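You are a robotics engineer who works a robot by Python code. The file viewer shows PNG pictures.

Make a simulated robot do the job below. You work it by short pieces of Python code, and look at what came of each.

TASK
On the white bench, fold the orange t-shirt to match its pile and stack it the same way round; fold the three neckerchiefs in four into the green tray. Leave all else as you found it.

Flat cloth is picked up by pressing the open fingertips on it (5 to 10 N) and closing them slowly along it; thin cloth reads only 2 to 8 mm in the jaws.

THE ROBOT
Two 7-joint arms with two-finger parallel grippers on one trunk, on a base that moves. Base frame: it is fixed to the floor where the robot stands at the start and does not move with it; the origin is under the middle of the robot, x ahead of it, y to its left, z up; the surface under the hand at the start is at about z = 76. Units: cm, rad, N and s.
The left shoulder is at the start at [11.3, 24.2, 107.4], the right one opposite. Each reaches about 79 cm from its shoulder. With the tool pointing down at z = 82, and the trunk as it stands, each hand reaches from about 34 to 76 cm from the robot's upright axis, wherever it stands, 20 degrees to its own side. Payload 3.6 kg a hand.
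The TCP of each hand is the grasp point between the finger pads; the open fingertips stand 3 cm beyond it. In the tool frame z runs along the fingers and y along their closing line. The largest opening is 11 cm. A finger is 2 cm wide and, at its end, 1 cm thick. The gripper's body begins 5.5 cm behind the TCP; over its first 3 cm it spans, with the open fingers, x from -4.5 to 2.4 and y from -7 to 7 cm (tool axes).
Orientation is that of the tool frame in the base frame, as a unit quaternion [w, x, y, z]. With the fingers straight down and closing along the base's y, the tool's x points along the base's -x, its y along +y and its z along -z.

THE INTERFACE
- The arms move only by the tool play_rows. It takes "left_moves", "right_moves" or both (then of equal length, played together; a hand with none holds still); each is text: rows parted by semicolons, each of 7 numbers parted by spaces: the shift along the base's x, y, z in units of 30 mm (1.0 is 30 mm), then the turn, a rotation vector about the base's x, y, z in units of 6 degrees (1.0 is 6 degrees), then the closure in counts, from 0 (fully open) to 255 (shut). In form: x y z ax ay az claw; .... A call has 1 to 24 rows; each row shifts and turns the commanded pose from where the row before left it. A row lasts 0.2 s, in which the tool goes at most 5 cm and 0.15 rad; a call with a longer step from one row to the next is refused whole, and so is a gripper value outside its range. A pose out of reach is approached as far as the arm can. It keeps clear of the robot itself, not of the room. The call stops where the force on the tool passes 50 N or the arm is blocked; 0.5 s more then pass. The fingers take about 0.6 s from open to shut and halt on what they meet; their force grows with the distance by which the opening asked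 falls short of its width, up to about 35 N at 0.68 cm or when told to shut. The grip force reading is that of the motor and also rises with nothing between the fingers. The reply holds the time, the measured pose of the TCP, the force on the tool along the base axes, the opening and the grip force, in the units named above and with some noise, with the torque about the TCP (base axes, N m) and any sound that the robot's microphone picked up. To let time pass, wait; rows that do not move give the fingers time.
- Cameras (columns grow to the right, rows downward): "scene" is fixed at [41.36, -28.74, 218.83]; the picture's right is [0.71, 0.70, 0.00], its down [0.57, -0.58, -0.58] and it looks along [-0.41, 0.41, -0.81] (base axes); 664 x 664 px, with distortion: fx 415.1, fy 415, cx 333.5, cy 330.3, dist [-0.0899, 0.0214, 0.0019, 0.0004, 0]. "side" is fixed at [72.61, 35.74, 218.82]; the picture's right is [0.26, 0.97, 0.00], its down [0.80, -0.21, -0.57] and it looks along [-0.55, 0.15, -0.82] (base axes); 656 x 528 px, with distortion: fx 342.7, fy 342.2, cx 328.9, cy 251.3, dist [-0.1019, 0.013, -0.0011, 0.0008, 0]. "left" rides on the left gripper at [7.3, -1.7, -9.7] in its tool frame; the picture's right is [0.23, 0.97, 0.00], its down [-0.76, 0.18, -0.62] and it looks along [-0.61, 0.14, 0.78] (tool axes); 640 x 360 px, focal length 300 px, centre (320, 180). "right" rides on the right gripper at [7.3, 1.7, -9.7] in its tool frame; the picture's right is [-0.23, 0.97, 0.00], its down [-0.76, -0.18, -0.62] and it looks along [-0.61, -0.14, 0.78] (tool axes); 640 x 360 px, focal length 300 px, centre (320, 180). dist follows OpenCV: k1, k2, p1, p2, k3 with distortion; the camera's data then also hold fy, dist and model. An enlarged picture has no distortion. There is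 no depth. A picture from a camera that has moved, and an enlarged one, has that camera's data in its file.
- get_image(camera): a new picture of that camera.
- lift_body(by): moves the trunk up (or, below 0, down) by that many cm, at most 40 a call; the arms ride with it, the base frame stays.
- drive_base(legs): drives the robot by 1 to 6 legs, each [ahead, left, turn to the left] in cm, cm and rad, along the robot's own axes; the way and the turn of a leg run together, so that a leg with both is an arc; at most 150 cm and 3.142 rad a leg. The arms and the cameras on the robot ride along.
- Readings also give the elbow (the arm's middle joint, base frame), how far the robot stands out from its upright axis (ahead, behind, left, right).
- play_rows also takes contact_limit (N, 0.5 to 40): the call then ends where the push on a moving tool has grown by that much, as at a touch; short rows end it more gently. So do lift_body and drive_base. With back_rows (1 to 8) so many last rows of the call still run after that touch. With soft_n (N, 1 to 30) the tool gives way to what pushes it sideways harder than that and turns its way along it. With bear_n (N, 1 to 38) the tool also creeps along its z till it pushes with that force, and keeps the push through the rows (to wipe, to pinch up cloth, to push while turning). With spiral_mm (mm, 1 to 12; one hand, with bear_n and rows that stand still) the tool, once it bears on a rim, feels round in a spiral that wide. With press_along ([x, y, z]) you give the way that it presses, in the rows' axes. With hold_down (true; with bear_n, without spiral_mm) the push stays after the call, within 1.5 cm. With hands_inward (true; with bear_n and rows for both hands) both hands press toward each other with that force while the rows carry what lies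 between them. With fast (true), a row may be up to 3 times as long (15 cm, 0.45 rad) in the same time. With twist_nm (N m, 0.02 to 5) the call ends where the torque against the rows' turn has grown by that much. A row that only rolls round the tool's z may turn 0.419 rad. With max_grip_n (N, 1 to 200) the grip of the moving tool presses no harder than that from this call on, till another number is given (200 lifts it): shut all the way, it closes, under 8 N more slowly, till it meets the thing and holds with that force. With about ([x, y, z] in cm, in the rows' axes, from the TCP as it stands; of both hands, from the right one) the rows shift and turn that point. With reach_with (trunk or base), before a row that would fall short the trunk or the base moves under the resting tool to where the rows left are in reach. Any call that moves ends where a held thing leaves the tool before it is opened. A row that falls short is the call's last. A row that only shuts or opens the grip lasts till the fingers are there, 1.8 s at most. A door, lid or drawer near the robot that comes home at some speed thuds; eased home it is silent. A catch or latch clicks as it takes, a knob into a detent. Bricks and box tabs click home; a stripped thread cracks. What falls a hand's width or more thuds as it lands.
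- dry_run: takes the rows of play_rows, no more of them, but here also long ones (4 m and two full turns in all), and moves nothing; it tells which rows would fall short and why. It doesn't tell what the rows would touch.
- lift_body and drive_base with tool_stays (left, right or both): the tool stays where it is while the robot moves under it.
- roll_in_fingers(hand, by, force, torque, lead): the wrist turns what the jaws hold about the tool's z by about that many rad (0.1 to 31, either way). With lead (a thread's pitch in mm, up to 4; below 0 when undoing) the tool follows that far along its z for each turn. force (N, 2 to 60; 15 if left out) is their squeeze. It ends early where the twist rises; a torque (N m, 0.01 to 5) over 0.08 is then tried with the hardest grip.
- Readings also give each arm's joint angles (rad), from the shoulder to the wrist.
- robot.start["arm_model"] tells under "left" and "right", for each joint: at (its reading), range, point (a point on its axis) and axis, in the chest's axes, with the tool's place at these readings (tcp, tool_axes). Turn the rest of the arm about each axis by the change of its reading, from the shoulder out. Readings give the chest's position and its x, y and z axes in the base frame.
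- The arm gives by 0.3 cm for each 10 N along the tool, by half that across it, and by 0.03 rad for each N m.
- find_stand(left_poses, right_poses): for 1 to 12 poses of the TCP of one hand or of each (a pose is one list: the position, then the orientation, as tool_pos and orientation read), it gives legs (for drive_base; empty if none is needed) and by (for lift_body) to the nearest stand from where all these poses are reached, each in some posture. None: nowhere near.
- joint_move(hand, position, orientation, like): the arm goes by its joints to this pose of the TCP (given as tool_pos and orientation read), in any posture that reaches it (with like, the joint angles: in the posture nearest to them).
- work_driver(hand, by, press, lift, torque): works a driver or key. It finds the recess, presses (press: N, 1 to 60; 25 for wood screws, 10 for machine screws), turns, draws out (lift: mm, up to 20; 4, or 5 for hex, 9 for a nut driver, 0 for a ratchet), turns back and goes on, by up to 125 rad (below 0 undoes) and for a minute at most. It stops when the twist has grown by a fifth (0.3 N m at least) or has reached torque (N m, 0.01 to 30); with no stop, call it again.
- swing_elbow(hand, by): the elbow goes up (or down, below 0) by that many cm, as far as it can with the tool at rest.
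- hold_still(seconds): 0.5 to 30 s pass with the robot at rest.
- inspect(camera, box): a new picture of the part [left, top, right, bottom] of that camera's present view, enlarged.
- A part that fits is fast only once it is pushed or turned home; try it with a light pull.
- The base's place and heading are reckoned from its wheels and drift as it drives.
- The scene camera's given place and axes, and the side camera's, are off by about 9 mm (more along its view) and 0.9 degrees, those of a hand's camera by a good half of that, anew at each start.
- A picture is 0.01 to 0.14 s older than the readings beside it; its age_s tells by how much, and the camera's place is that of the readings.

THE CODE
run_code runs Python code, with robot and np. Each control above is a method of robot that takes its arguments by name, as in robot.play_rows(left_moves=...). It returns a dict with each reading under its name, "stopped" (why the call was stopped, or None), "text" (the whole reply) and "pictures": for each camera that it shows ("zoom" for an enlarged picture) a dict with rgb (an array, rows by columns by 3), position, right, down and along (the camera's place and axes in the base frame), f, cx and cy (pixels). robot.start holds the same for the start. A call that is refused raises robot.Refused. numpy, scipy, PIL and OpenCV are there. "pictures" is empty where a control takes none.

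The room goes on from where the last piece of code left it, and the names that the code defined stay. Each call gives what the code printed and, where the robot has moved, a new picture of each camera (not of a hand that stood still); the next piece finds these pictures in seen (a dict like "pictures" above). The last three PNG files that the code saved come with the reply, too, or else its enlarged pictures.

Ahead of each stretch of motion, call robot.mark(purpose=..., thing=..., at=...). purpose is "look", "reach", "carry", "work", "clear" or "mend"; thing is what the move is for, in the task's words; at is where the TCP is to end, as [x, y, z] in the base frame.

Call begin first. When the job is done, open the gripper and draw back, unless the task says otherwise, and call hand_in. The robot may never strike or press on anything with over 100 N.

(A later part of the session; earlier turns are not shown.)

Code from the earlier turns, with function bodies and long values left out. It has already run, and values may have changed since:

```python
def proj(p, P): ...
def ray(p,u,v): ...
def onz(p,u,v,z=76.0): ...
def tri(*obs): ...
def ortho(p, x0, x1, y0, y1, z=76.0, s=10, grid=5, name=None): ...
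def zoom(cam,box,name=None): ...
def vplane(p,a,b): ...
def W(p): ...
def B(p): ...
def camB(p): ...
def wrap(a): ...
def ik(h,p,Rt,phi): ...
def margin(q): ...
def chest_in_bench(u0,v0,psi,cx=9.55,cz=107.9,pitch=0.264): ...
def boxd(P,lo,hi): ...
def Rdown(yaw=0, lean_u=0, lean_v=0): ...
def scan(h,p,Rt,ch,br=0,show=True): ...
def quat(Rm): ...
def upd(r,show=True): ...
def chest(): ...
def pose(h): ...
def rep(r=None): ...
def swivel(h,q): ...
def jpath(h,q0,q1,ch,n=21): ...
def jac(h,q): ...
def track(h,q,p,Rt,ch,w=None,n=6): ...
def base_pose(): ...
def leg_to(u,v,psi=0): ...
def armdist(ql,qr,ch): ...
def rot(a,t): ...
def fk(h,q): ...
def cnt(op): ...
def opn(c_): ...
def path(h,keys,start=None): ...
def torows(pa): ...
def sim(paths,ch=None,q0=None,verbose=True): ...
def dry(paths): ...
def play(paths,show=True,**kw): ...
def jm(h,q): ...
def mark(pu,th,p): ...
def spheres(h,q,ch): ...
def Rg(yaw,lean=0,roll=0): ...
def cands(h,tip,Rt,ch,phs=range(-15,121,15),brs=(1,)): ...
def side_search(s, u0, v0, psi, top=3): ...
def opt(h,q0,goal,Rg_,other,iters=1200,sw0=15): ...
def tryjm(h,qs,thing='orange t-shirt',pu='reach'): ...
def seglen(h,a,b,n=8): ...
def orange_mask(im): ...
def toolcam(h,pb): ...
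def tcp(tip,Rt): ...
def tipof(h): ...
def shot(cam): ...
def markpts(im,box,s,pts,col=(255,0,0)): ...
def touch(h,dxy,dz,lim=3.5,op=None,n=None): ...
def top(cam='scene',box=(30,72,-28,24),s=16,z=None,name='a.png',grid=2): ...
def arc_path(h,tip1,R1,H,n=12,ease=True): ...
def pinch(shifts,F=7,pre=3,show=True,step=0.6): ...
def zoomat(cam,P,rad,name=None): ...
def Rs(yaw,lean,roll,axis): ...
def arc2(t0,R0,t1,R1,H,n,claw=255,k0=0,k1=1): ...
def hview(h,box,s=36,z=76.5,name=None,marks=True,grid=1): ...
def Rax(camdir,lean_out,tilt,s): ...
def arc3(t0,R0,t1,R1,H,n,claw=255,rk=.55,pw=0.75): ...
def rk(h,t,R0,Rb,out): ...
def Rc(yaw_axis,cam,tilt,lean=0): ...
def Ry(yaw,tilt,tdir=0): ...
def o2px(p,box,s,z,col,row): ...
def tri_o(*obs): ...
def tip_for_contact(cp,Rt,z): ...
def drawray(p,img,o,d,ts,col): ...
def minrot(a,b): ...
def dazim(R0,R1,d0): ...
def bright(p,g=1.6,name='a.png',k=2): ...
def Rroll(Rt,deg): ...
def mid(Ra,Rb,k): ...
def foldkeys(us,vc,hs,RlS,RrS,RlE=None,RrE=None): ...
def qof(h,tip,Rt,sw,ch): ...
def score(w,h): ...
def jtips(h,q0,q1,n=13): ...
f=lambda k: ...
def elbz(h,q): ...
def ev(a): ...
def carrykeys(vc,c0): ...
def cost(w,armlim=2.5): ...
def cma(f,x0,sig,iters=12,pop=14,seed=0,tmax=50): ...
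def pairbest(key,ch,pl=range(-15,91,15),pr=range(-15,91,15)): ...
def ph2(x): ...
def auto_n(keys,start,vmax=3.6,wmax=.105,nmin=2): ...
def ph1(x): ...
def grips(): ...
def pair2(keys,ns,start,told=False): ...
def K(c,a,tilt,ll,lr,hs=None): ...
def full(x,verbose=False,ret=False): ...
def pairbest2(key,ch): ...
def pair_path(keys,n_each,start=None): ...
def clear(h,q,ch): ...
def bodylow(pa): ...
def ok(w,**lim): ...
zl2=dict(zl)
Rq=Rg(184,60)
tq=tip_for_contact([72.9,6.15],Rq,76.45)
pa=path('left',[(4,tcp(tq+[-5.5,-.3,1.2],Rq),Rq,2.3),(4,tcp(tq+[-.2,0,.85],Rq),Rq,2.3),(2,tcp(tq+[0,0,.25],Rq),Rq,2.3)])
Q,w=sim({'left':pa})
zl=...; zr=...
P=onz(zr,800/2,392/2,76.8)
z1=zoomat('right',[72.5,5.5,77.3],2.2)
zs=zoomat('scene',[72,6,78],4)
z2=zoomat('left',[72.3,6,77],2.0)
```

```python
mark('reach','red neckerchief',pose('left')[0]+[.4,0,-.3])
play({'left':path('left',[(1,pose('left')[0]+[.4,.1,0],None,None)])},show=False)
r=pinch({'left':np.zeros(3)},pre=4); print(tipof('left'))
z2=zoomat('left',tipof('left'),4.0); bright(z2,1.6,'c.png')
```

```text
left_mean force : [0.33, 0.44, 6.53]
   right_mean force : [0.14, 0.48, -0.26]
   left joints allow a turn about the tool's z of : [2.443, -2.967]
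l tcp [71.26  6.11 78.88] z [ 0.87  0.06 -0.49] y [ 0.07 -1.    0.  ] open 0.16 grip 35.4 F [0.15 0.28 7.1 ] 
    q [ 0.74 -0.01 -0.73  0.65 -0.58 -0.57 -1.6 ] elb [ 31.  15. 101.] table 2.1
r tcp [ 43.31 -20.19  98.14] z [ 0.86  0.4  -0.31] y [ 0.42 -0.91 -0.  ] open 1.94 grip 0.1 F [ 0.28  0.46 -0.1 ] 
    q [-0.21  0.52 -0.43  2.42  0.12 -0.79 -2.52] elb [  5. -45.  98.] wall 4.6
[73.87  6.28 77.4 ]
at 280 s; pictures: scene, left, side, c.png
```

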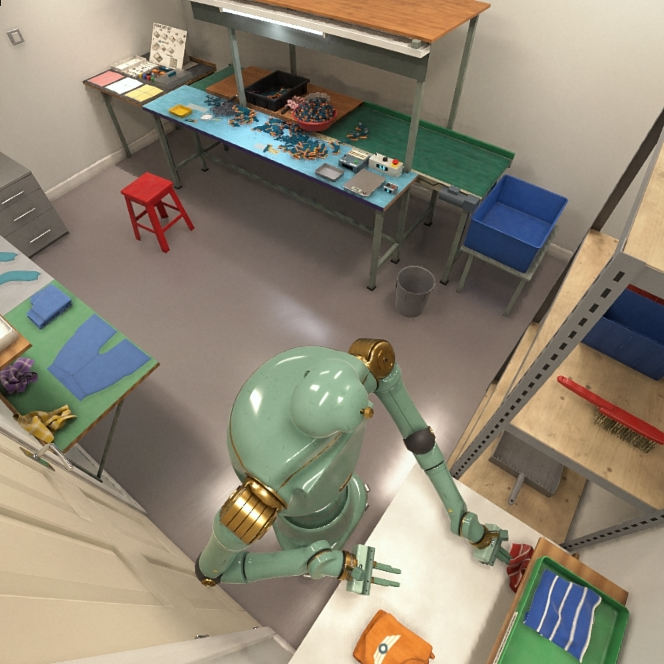

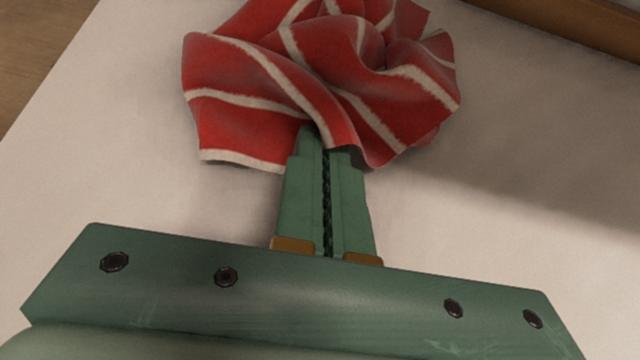

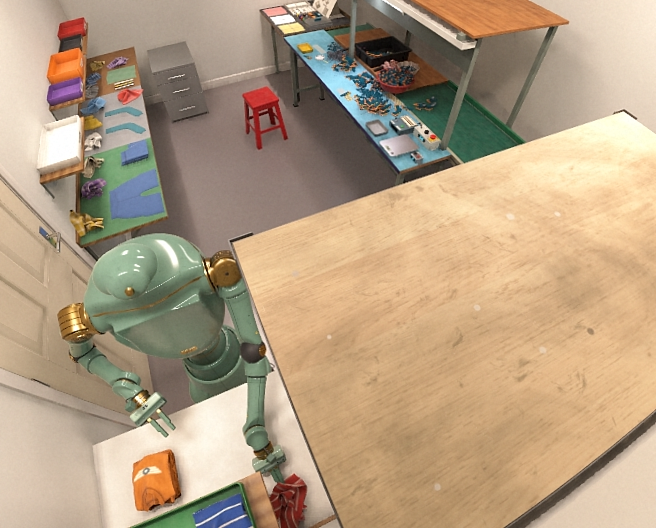

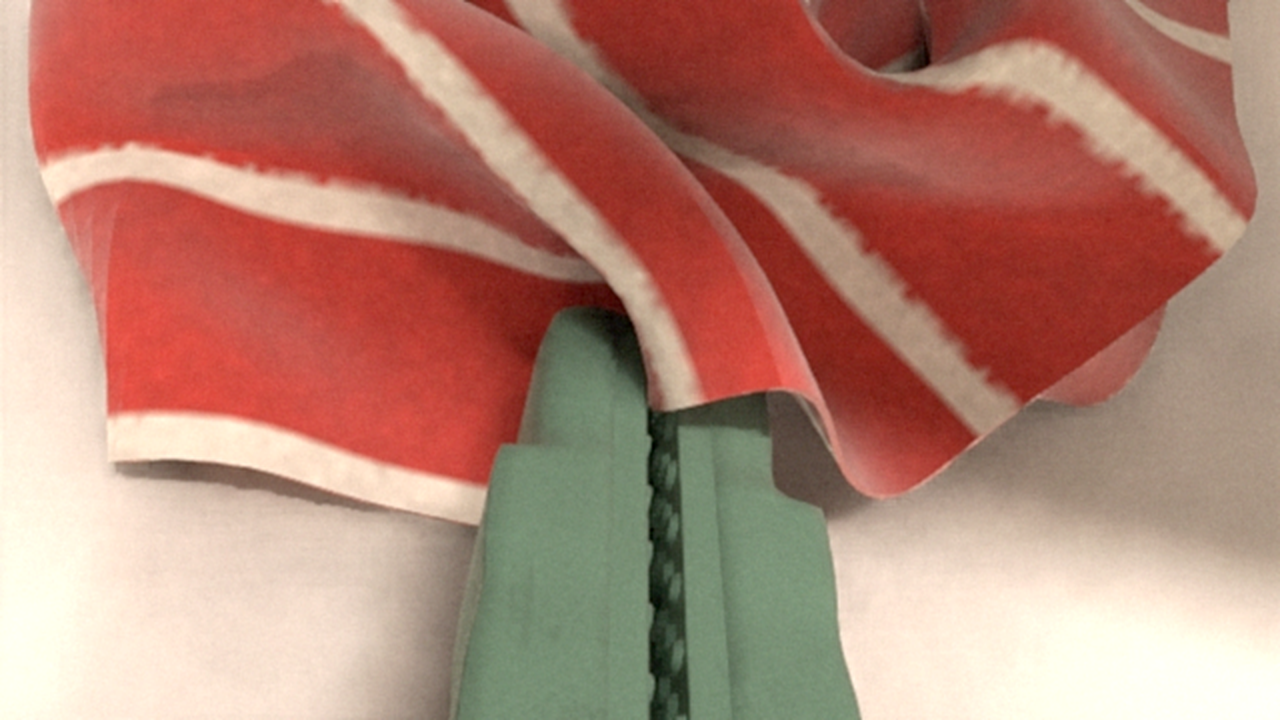

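```python
p=pose('left')[0]; pa=path('left',[(2,p+[-1.5,0,1.5],None,None),(4,p+[-9,-2,7],Rg(182,56),None)]); Q,w=sim({'left':pa})
if ok(w):
    mark('carry','red neckerchief',pa[-1][0]); play({'left':pa})
    z2=zoomat('left',tipof('left'),5.0); bright(z2,1.6,'a.png'); zr=zoomat('right',tipof('left')+[2,1,-1],7); bright(zr,1.4,'b.png'); zd=zoomat('side',tipof('left')+[3,1,-1],8); bright(zd,1.1,'c.png',1)
```

```text
sim 6 rows {'l.table': (2.71, 1), 'l.torso': (4.09, 1)}
    left [ 0.43  0.15 -0.67  1.5  -0.07 -1.11 -1.96] sw 18
   left joints allow a turn about the tool's z of : [2.618, -1.047]
l tcp [62.23  4.16 85.57] z [ 0.82  0.03 -0.57] y [ 0.03 -1.   -0.  ] open 0.16 grip 34.7 F [ 0.82  0.07 -0.1 ] 
    q [ 0.43  0.15 -0.67  1.5  -0.07 -1.12 -1.96] elb [23. 20. 96.] torso 4.7
r tcp [ 43.37 -20.2   98.09] z [ 0.86  0.4  -0.31] y [ 0.42 -0.91 -0.  ] open 1.94 grip 0.1 F [ 0.34  0.25 -0.2 ] 
    q [-0.21  0.52 -0.43  2.42  0.12 -0.79 -2.52] elb [  5. -45.  98.] torso 4.6
at 281 s; pictures: scene, left, side, a.png, b.png, c.png
```

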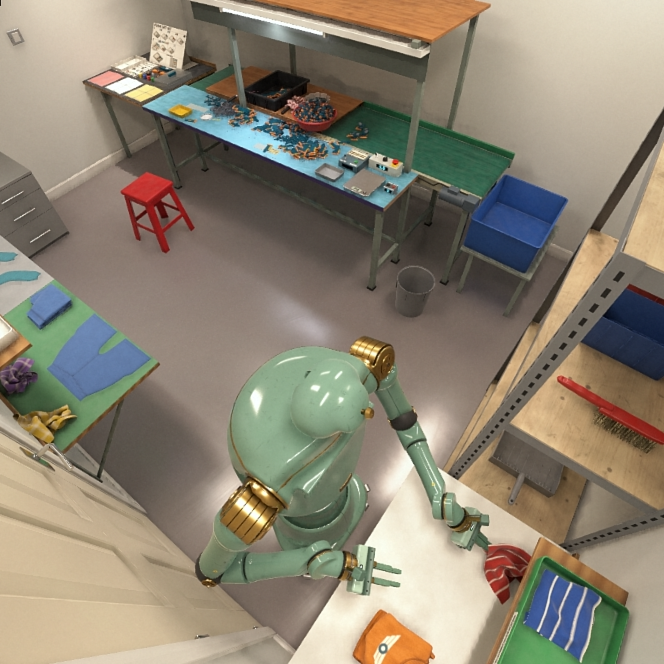

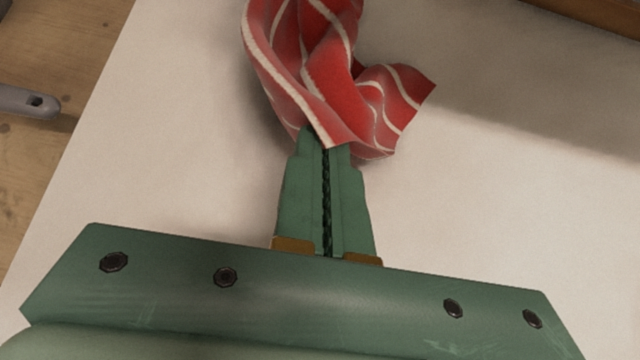

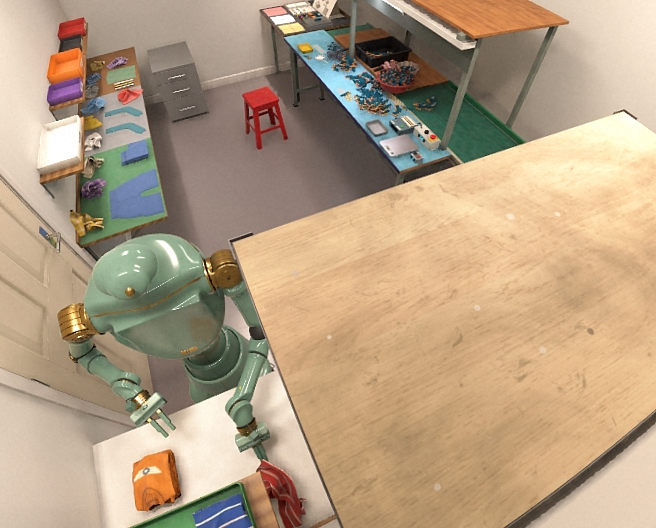

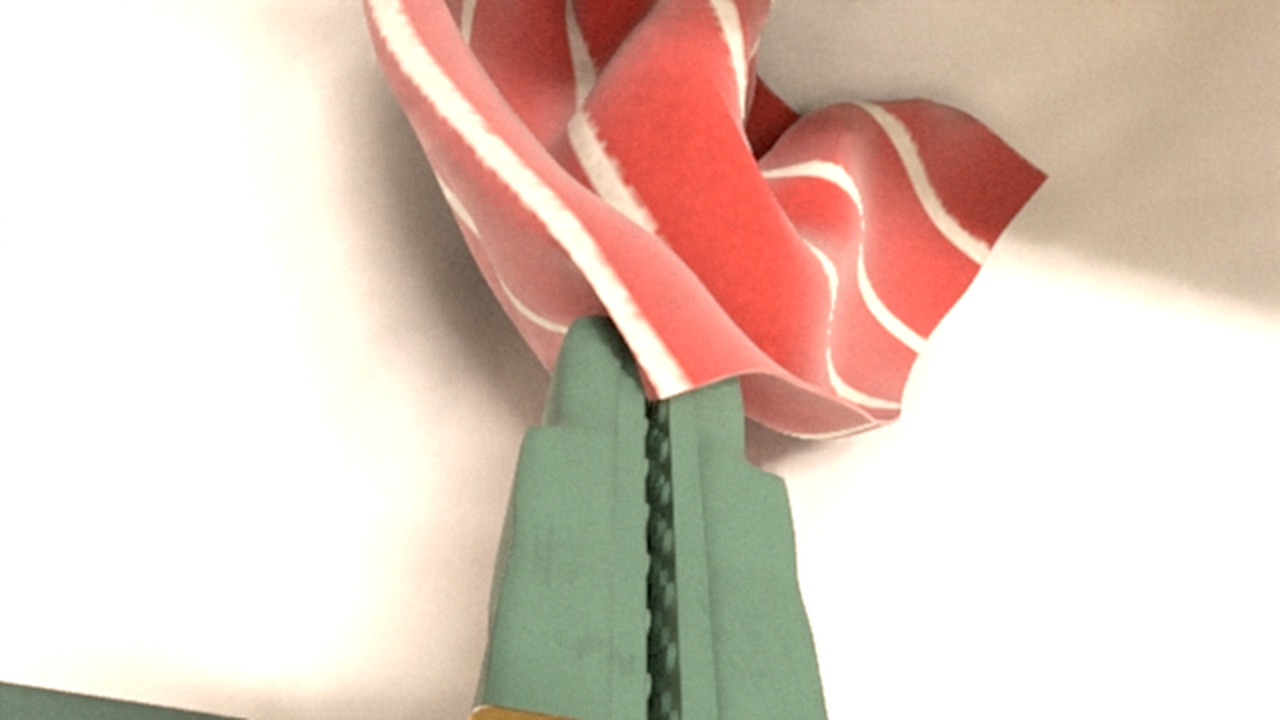

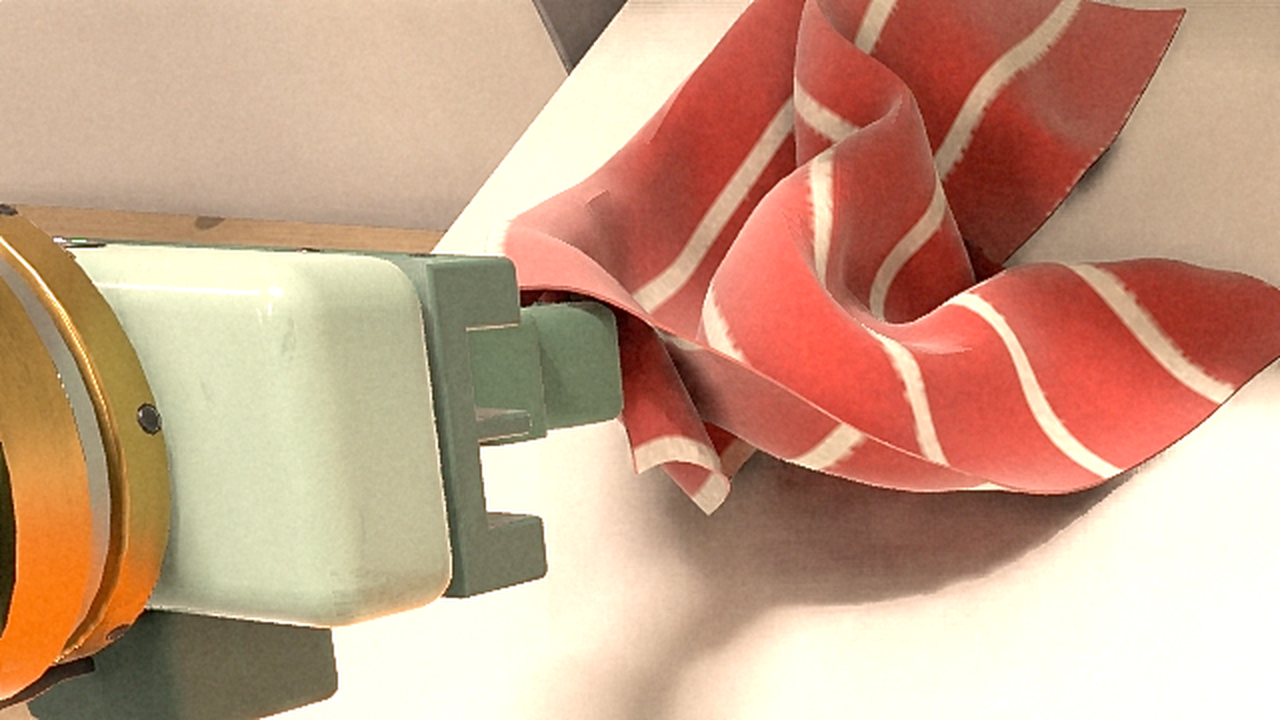

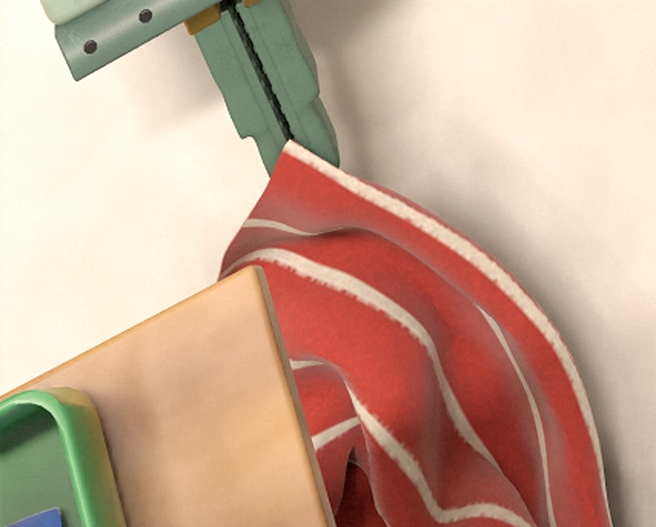

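```python
a,zs=top('scene',box=(58,90,-14,18),s=22,z=76.6,name='a.png'); L=shot('left'); Rr_=shot('right')
zr=zoomat('right',[73,2,79],12); bright(zr,1.3,'b.png')
zs2=zoomat('scene',[68,3,80],9); bright(zs2,1.15,'c.png',1)
print('BC',onz(L,436,85,76.6))
```

```text
BC [75.71 -5.7  76.6 ]
at 281 s; pictures: a.png, b.png, c.png
```

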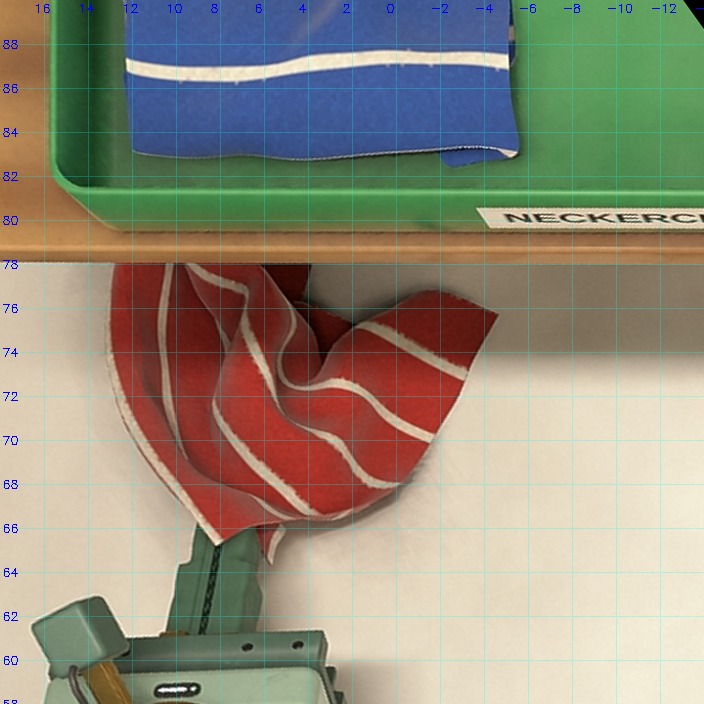

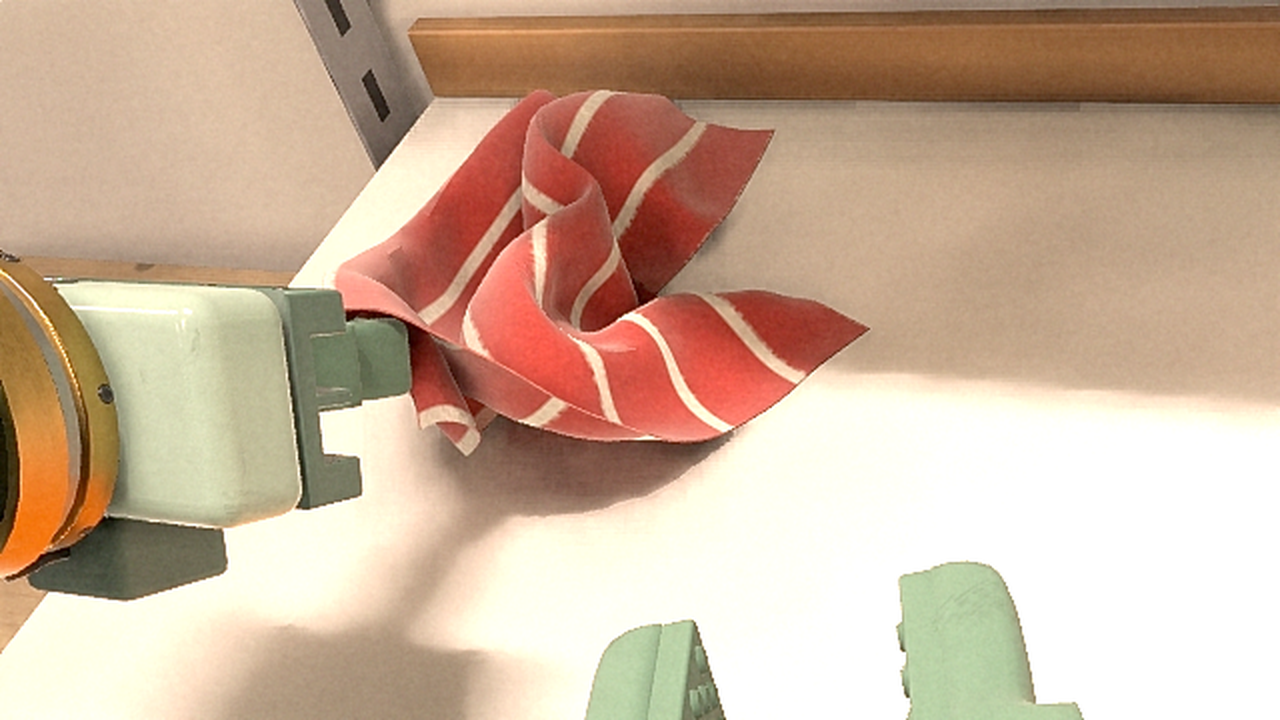

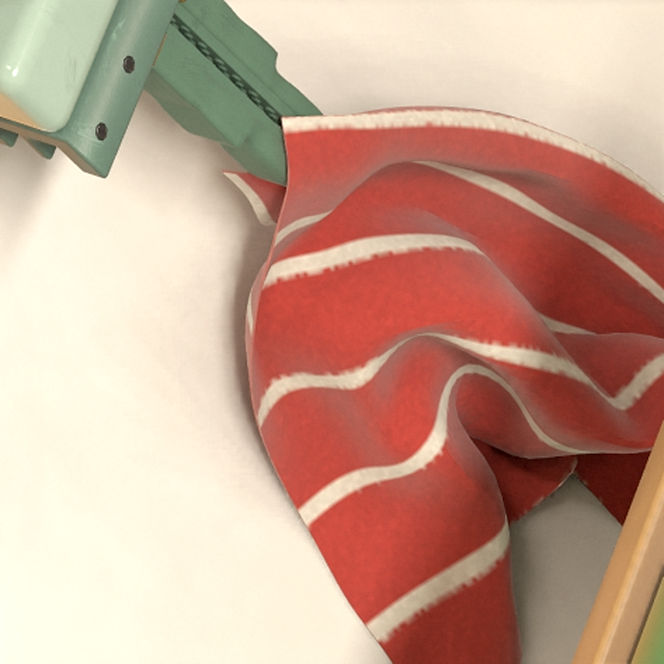

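```python
Ra=Rg(182,52); Rb=Rg(172,48); Rc_=Rg(166,46)
pa=path('left',[(5,tcp([55,0,84.8],Ra),Ra,None),(3,tcp([51.5,2.5,84.8],Rb),Rb,None),(4,tcp([51.5,9,84.5],Rc_),Rc_,None)]); Q,w=sim({'left':pa})
if ok(w):
    mark('mend','red neckerchief',pa[-1][0]); play({'left':pa})
    a,zs=top('scene',box=(44,78,-16,20),s=20,z=76.6,name='a.png'); zr=zoomat('right',[58,4,79],13); bright(zr,1.2,'b.png'); zd=zoomat('side',[58,5,79],13); bright(zd,1.05,'c.png',1)
```

```text
sim 12 rows {'l.post': (4.46, 12), 'l.torso': (1.64, 5)}
    left [ 0.14  0.53 -0.62  2.05  0.39 -1.24 -2.21] sw 35
   left joints allow a turn about the tool's z of : [2.443, -1.571]
l tcp [49.41  9.45 86.58] z [ 0.7  -0.17 -0.69] y [-0.24 -0.97 -0.  ] open 0.16 grip 34.6 F [ 0.68 -0.21 -0.5 ] 
    q [ 0.15  0.53 -0.62  2.05  0.38 -1.24 -2.21] elb [14. 32. 97.] post 4.5
r tcp [ 43.34 -20.19  98.1 ] z [ 0.86  0.4  -0.31] y [ 0.42 -0.91 -0.  ] open 1.94 grip 0.1 F [ 0.49  0.53 -0.3 ] 
    q [-0.21  0.52 -0.43  2.42  0.11 -0.79 -2.52] elb [  5. -45.  98.] torso 4.6
at 284 s; pictures: scene, left, side, a.png, b.png, c.png
```

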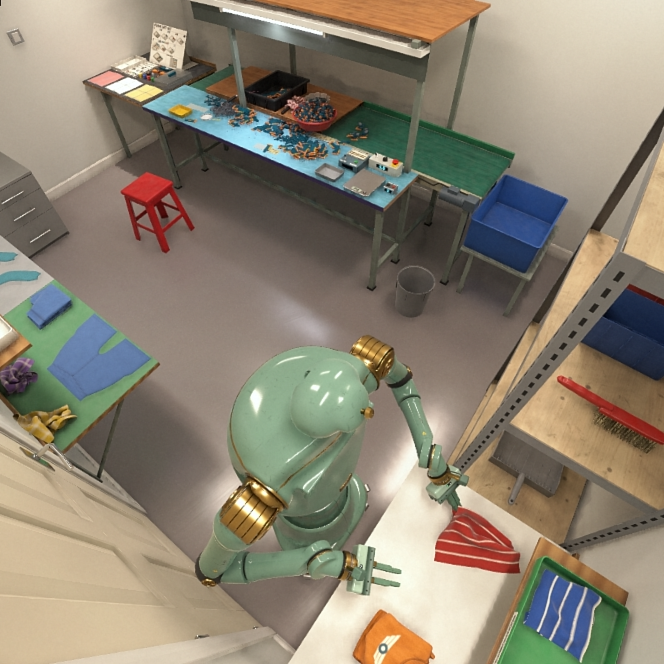

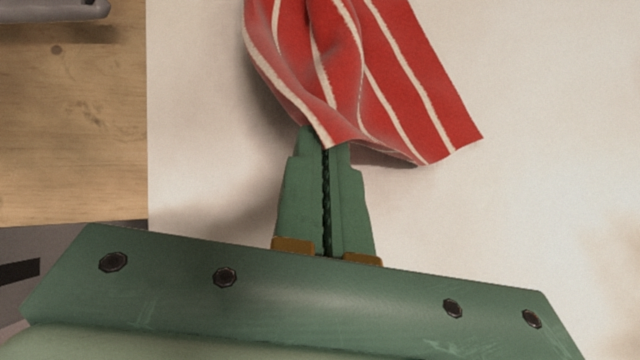

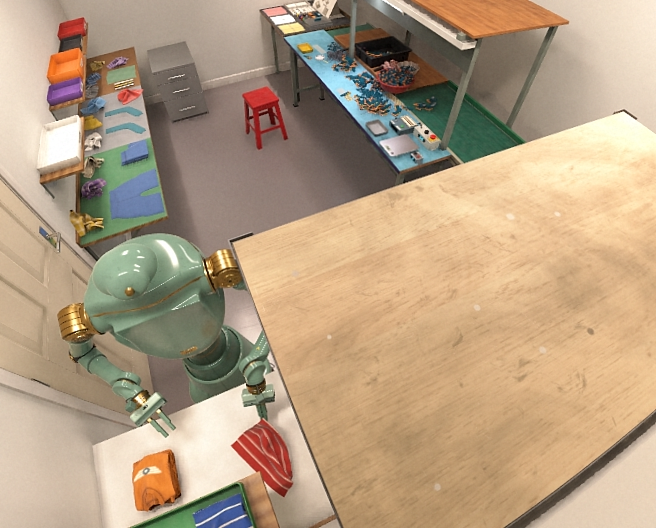

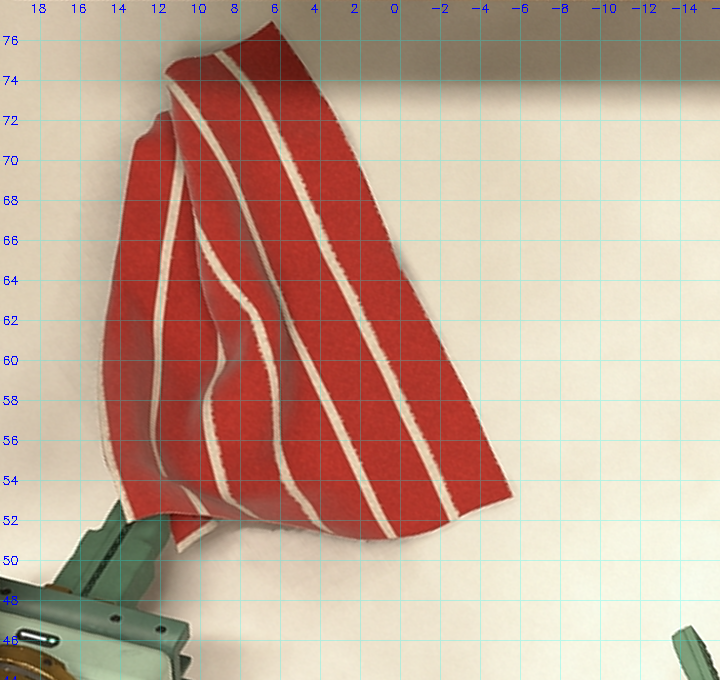

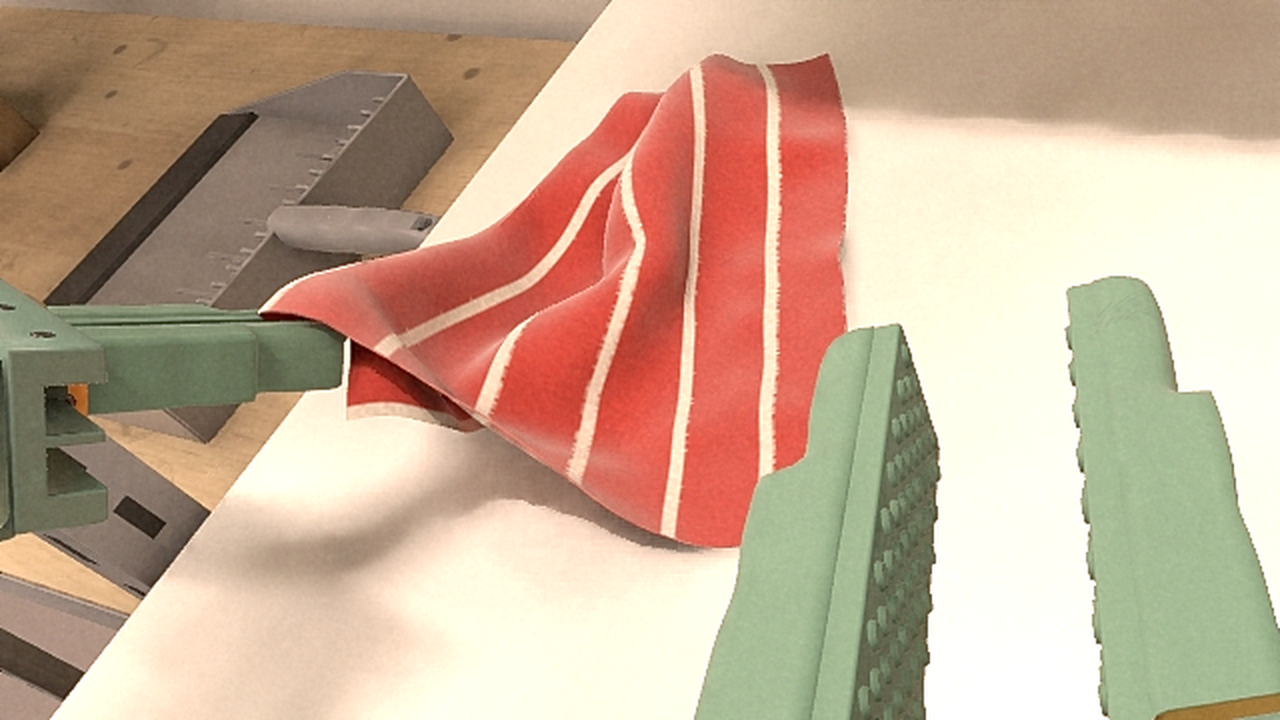

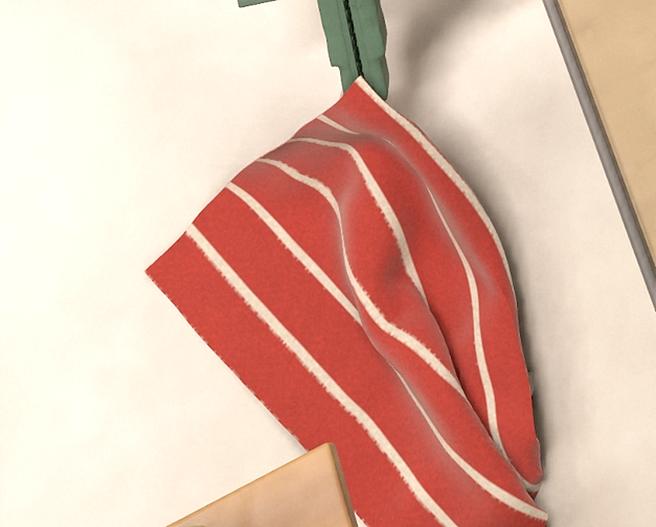

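```python
Rr=Rg(236,45); tr=tip_for_contact([53.9,-3.7],Rr,76.45); print(tr)
pa=path('right',[(6,tcp(tr+[-2.5,-5,8],mid(pose('right')[1],Rr,.8)),mid(pose('right')[1],Rr,.8),2.3),(3,tcp(tr+[-.3,-.5,2.5],Rr),Rr,2.3)]); Q,w=sim({'right':pa})
if ok(w):
    mark('reach','red neckerchief',tcp(tr,Rr)); play({'right':pa})
    hview('right',(48,60,-11,2),s=50,z=76.5,name='a.png')
```

```text
[54.3  -3.11 77.16]
sim 9 rows {'r.wall': (4.32, 2), 'r.jl': (-0.0, 9)}
    right [ 0.59  0.32 -1.03  1.5   0.87 -0.87 -3.  ] sw 39
NOT OK {'r.jl': (-0.0, 9)}
at 284 s; pictures: none, as the robot has not moved
```

```python
Rr=Rg(226,45); tr=tip_for_contact([54.0,-3.75],Rr,76.45); print(tr)
pa=path('right',[(6,tcp(tr+[-2.5,-4,8],mid(pose('right')[1],Rr,.8)),mid(pose('right')[1],Rr,.8),2.3),(3,tcp(tr+[-.3,-.5,2.5],Rr),Rr,2.3)]); Q,w=sim({'right':pa})
if ok(w):
    mark('reach','red neckerchief',tcp(tr,Rr)); play({'right':pa})
    hview('right',(48,60,-11,2),s=50,z=76.5,name='a.png')
```

```text
[54.49 -3.24 77.16]
sim 9 rows {}
    right [ 0.46  0.23 -0.89  1.55  0.63 -0.97 -2.82] sw 26
   right joints allow a turn about the tool's z of : [1.745, -2.269]
l tcp [49.36  9.49 86.63] z [ 0.7  -0.17 -0.69] y [-0.24 -0.97 -0.  ] open 0.16 grip 35.1 F [ 0.48 -0.18 -0.4 ] 
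    q [ 0.15  0.53 -0.62  2.06  0.39 -1.24 -2.2 ] elb [14. 32. 97.] post 4.5
r tcp [52.73 -5.28 81.78] z [ 0.49  0.51 -0.71] y [ 0.72 -0.69  0.  ] open 2.25 grip 0.1 F [ 0.44  0.23 -0.3 ] 
    q [ 0.55  0.29 -1.03  1.55  0.62 -0.92 -2.68] elb [ 25. -38.  98.] table 7.3
at 286 s; pictures: scene, right, side, a.png
```

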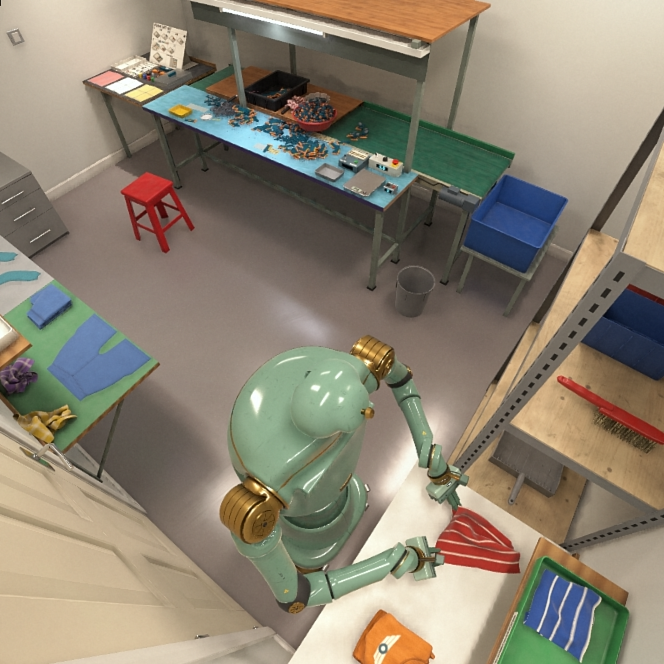

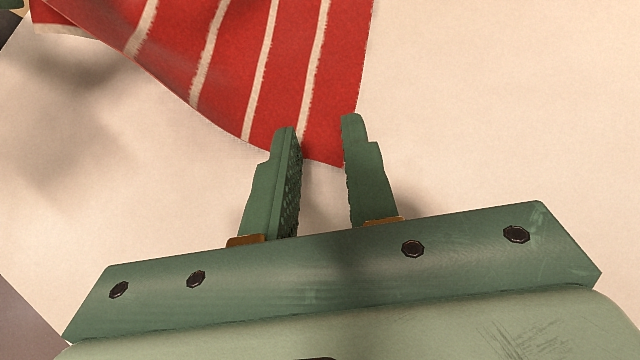

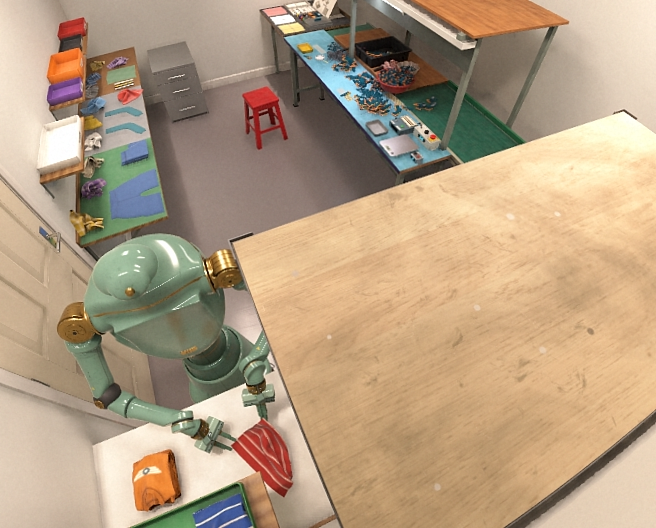

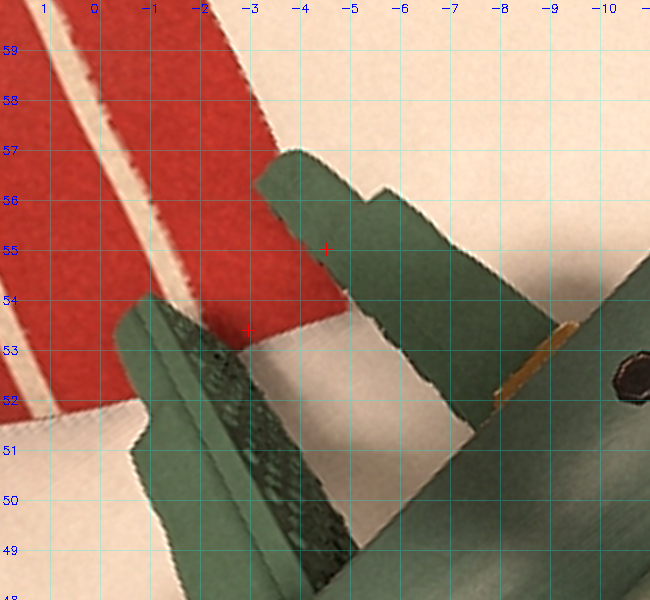

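```python
tr=tip_for_contact([54.6,-2.8],Rr,76.45)
pa=path('right',[(2,tcp(tr+[0,0,.5],Rr),Rr,2.3)]); mark('reach','red neckerchief',tcp(tr,Rr)); play({'right':pa},show=False)
r=pinch({'right':np.zeros(3)},pre=4); print(tipof('right'))
```

```text
left_mean force : [0.64, -0.06, -0.42]
   right_mean force : [0.48, 0.09, 5.7]
   right joints allow a turn about the tool's z of : [1.745, -2.269]
l tcp [49.38  9.47 86.65] z [ 0.7  -0.17 -0.69] y [-0.24 -0.97 -0.  ] open 0.16 grip 35.5 F [ 0.59 -0.09 -0.5 ] 
    q [ 0.15  0.53 -0.62  2.06  0.39 -1.24 -2.2 ] elb [14. 32. 97.] post 4.5
r tcp [53.6  -3.73 79.37] z [ 0.49  0.51 -0.7 ] y [ 0.72 -0.7  -0.  ] open 0.18 grip 35.5 F [ 0.51 -0.59  6.7 ] 
    q [ 0.6   0.24 -1.11  1.4   0.58 -0.79 -2.67] elb [ 27. -36.  98.] table 4.8
[55.09 -2.19 77.27]
at 290 s; pictures: scene, right, side
```

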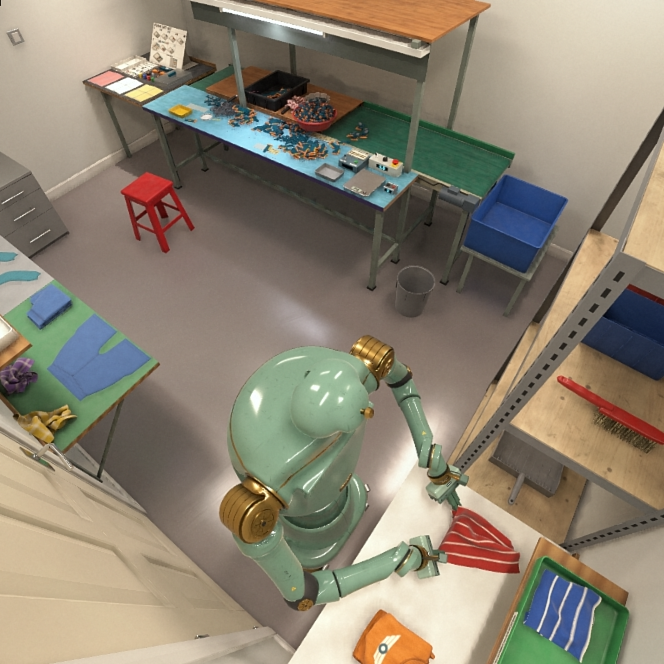

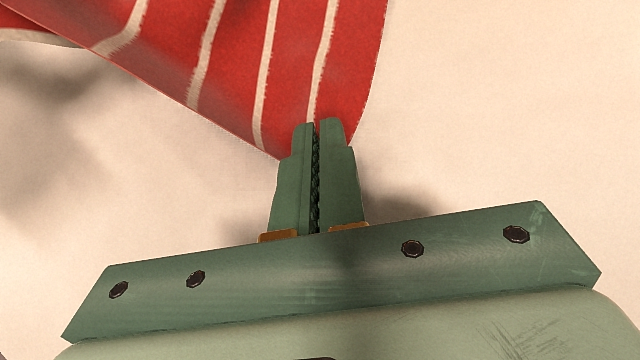

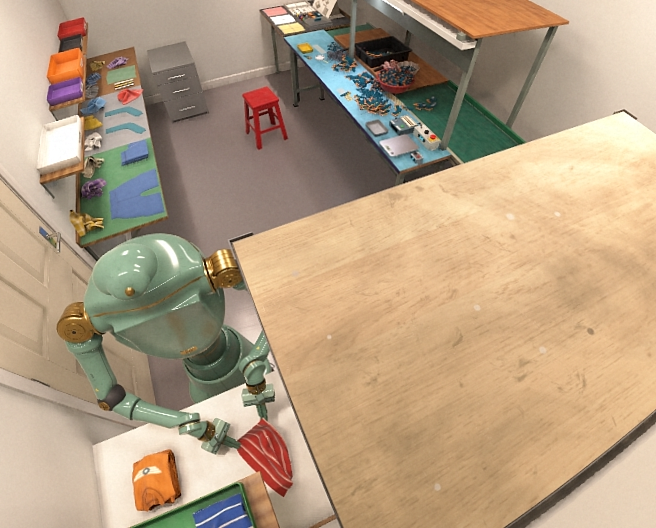

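```python
Rl1=Rroll(Rg(174,46),22); Rl2=Rroll(Rg(176,48),30); Rr1=Rg(220,45); Rr2=Rg(210,45)
pl=path('left',[(4,tcp([52,9.3,80.8],Rl1),Rl1,None),(3,tcp([52,5.5,79.2],Rl2),Rl2,None),(3,tcp([52,2.5,78.3],Rl2),Rl2,None)])
pr=path('right',[(4,tcp([54.5,-4.3,78.4],Rr1),Rr1,None),(3,tcp([54,-8.3,78.4],Rr2),Rr2,None),(3,tcp([53.6,-11.3,78.2],Rr2),Rr2,None)])
Q,w=sim({'left':pl,'right':pr})
if ok(w):
    mark('mend','red neckerchief',pl[-1][0]); play({'left':pl,'right':pr})
    a,zs=top('side',box=(44,78,-16,20),s=20,z=76.6,name='a.png'); zl=zoomat('left',tipof('left')+[2,2,0],7); bright(zl,1.2,'b.png')
```

```text
sim 10 rows {'l.post': (4.74, 1), 'l.table': (4.76, 10), 'r.pile': (4.29, 10)}
    left [ 0.23  0.33 -0.87  1.76 -0.01 -1.23 -2.34] sw 20
    right [ 0.39  0.39 -0.92  1.68  0.37 -0.97 -2.38] sw 33
   left joints allow a turn about the tool's z of : [2.094, -1.396]
   right joints allow a turn about the tool's z of : [1.571, -2.269]
l tcp [49.81  2.57 80.28] z [ 0.74 -0.05 -0.67] y [-0.39 -0.84 -0.37] open 0.14 grip 35.1 F [ 0.79 -0.13  0.  ] 
    q [ 0.23  0.33 -0.87  1.76 -0.02 -1.23 -2.34] elb [17. 25. 95.] table 4.8
r tcp [ 51.76 -12.37  79.95] z [ 0.61  0.35 -0.71] y [ 0.5  -0.87  0.  ] open 0.18 grip 35.4 F [ 0.66  0.3  -0.2 ] 
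    q [ 0.39  0.38 -0.93  1.67  0.37 -0.98 -2.38] elb [ 21. -41.  97.] pile 4.3
at 292 s; pictures: scene, right, left, side, a.png, b.png
```

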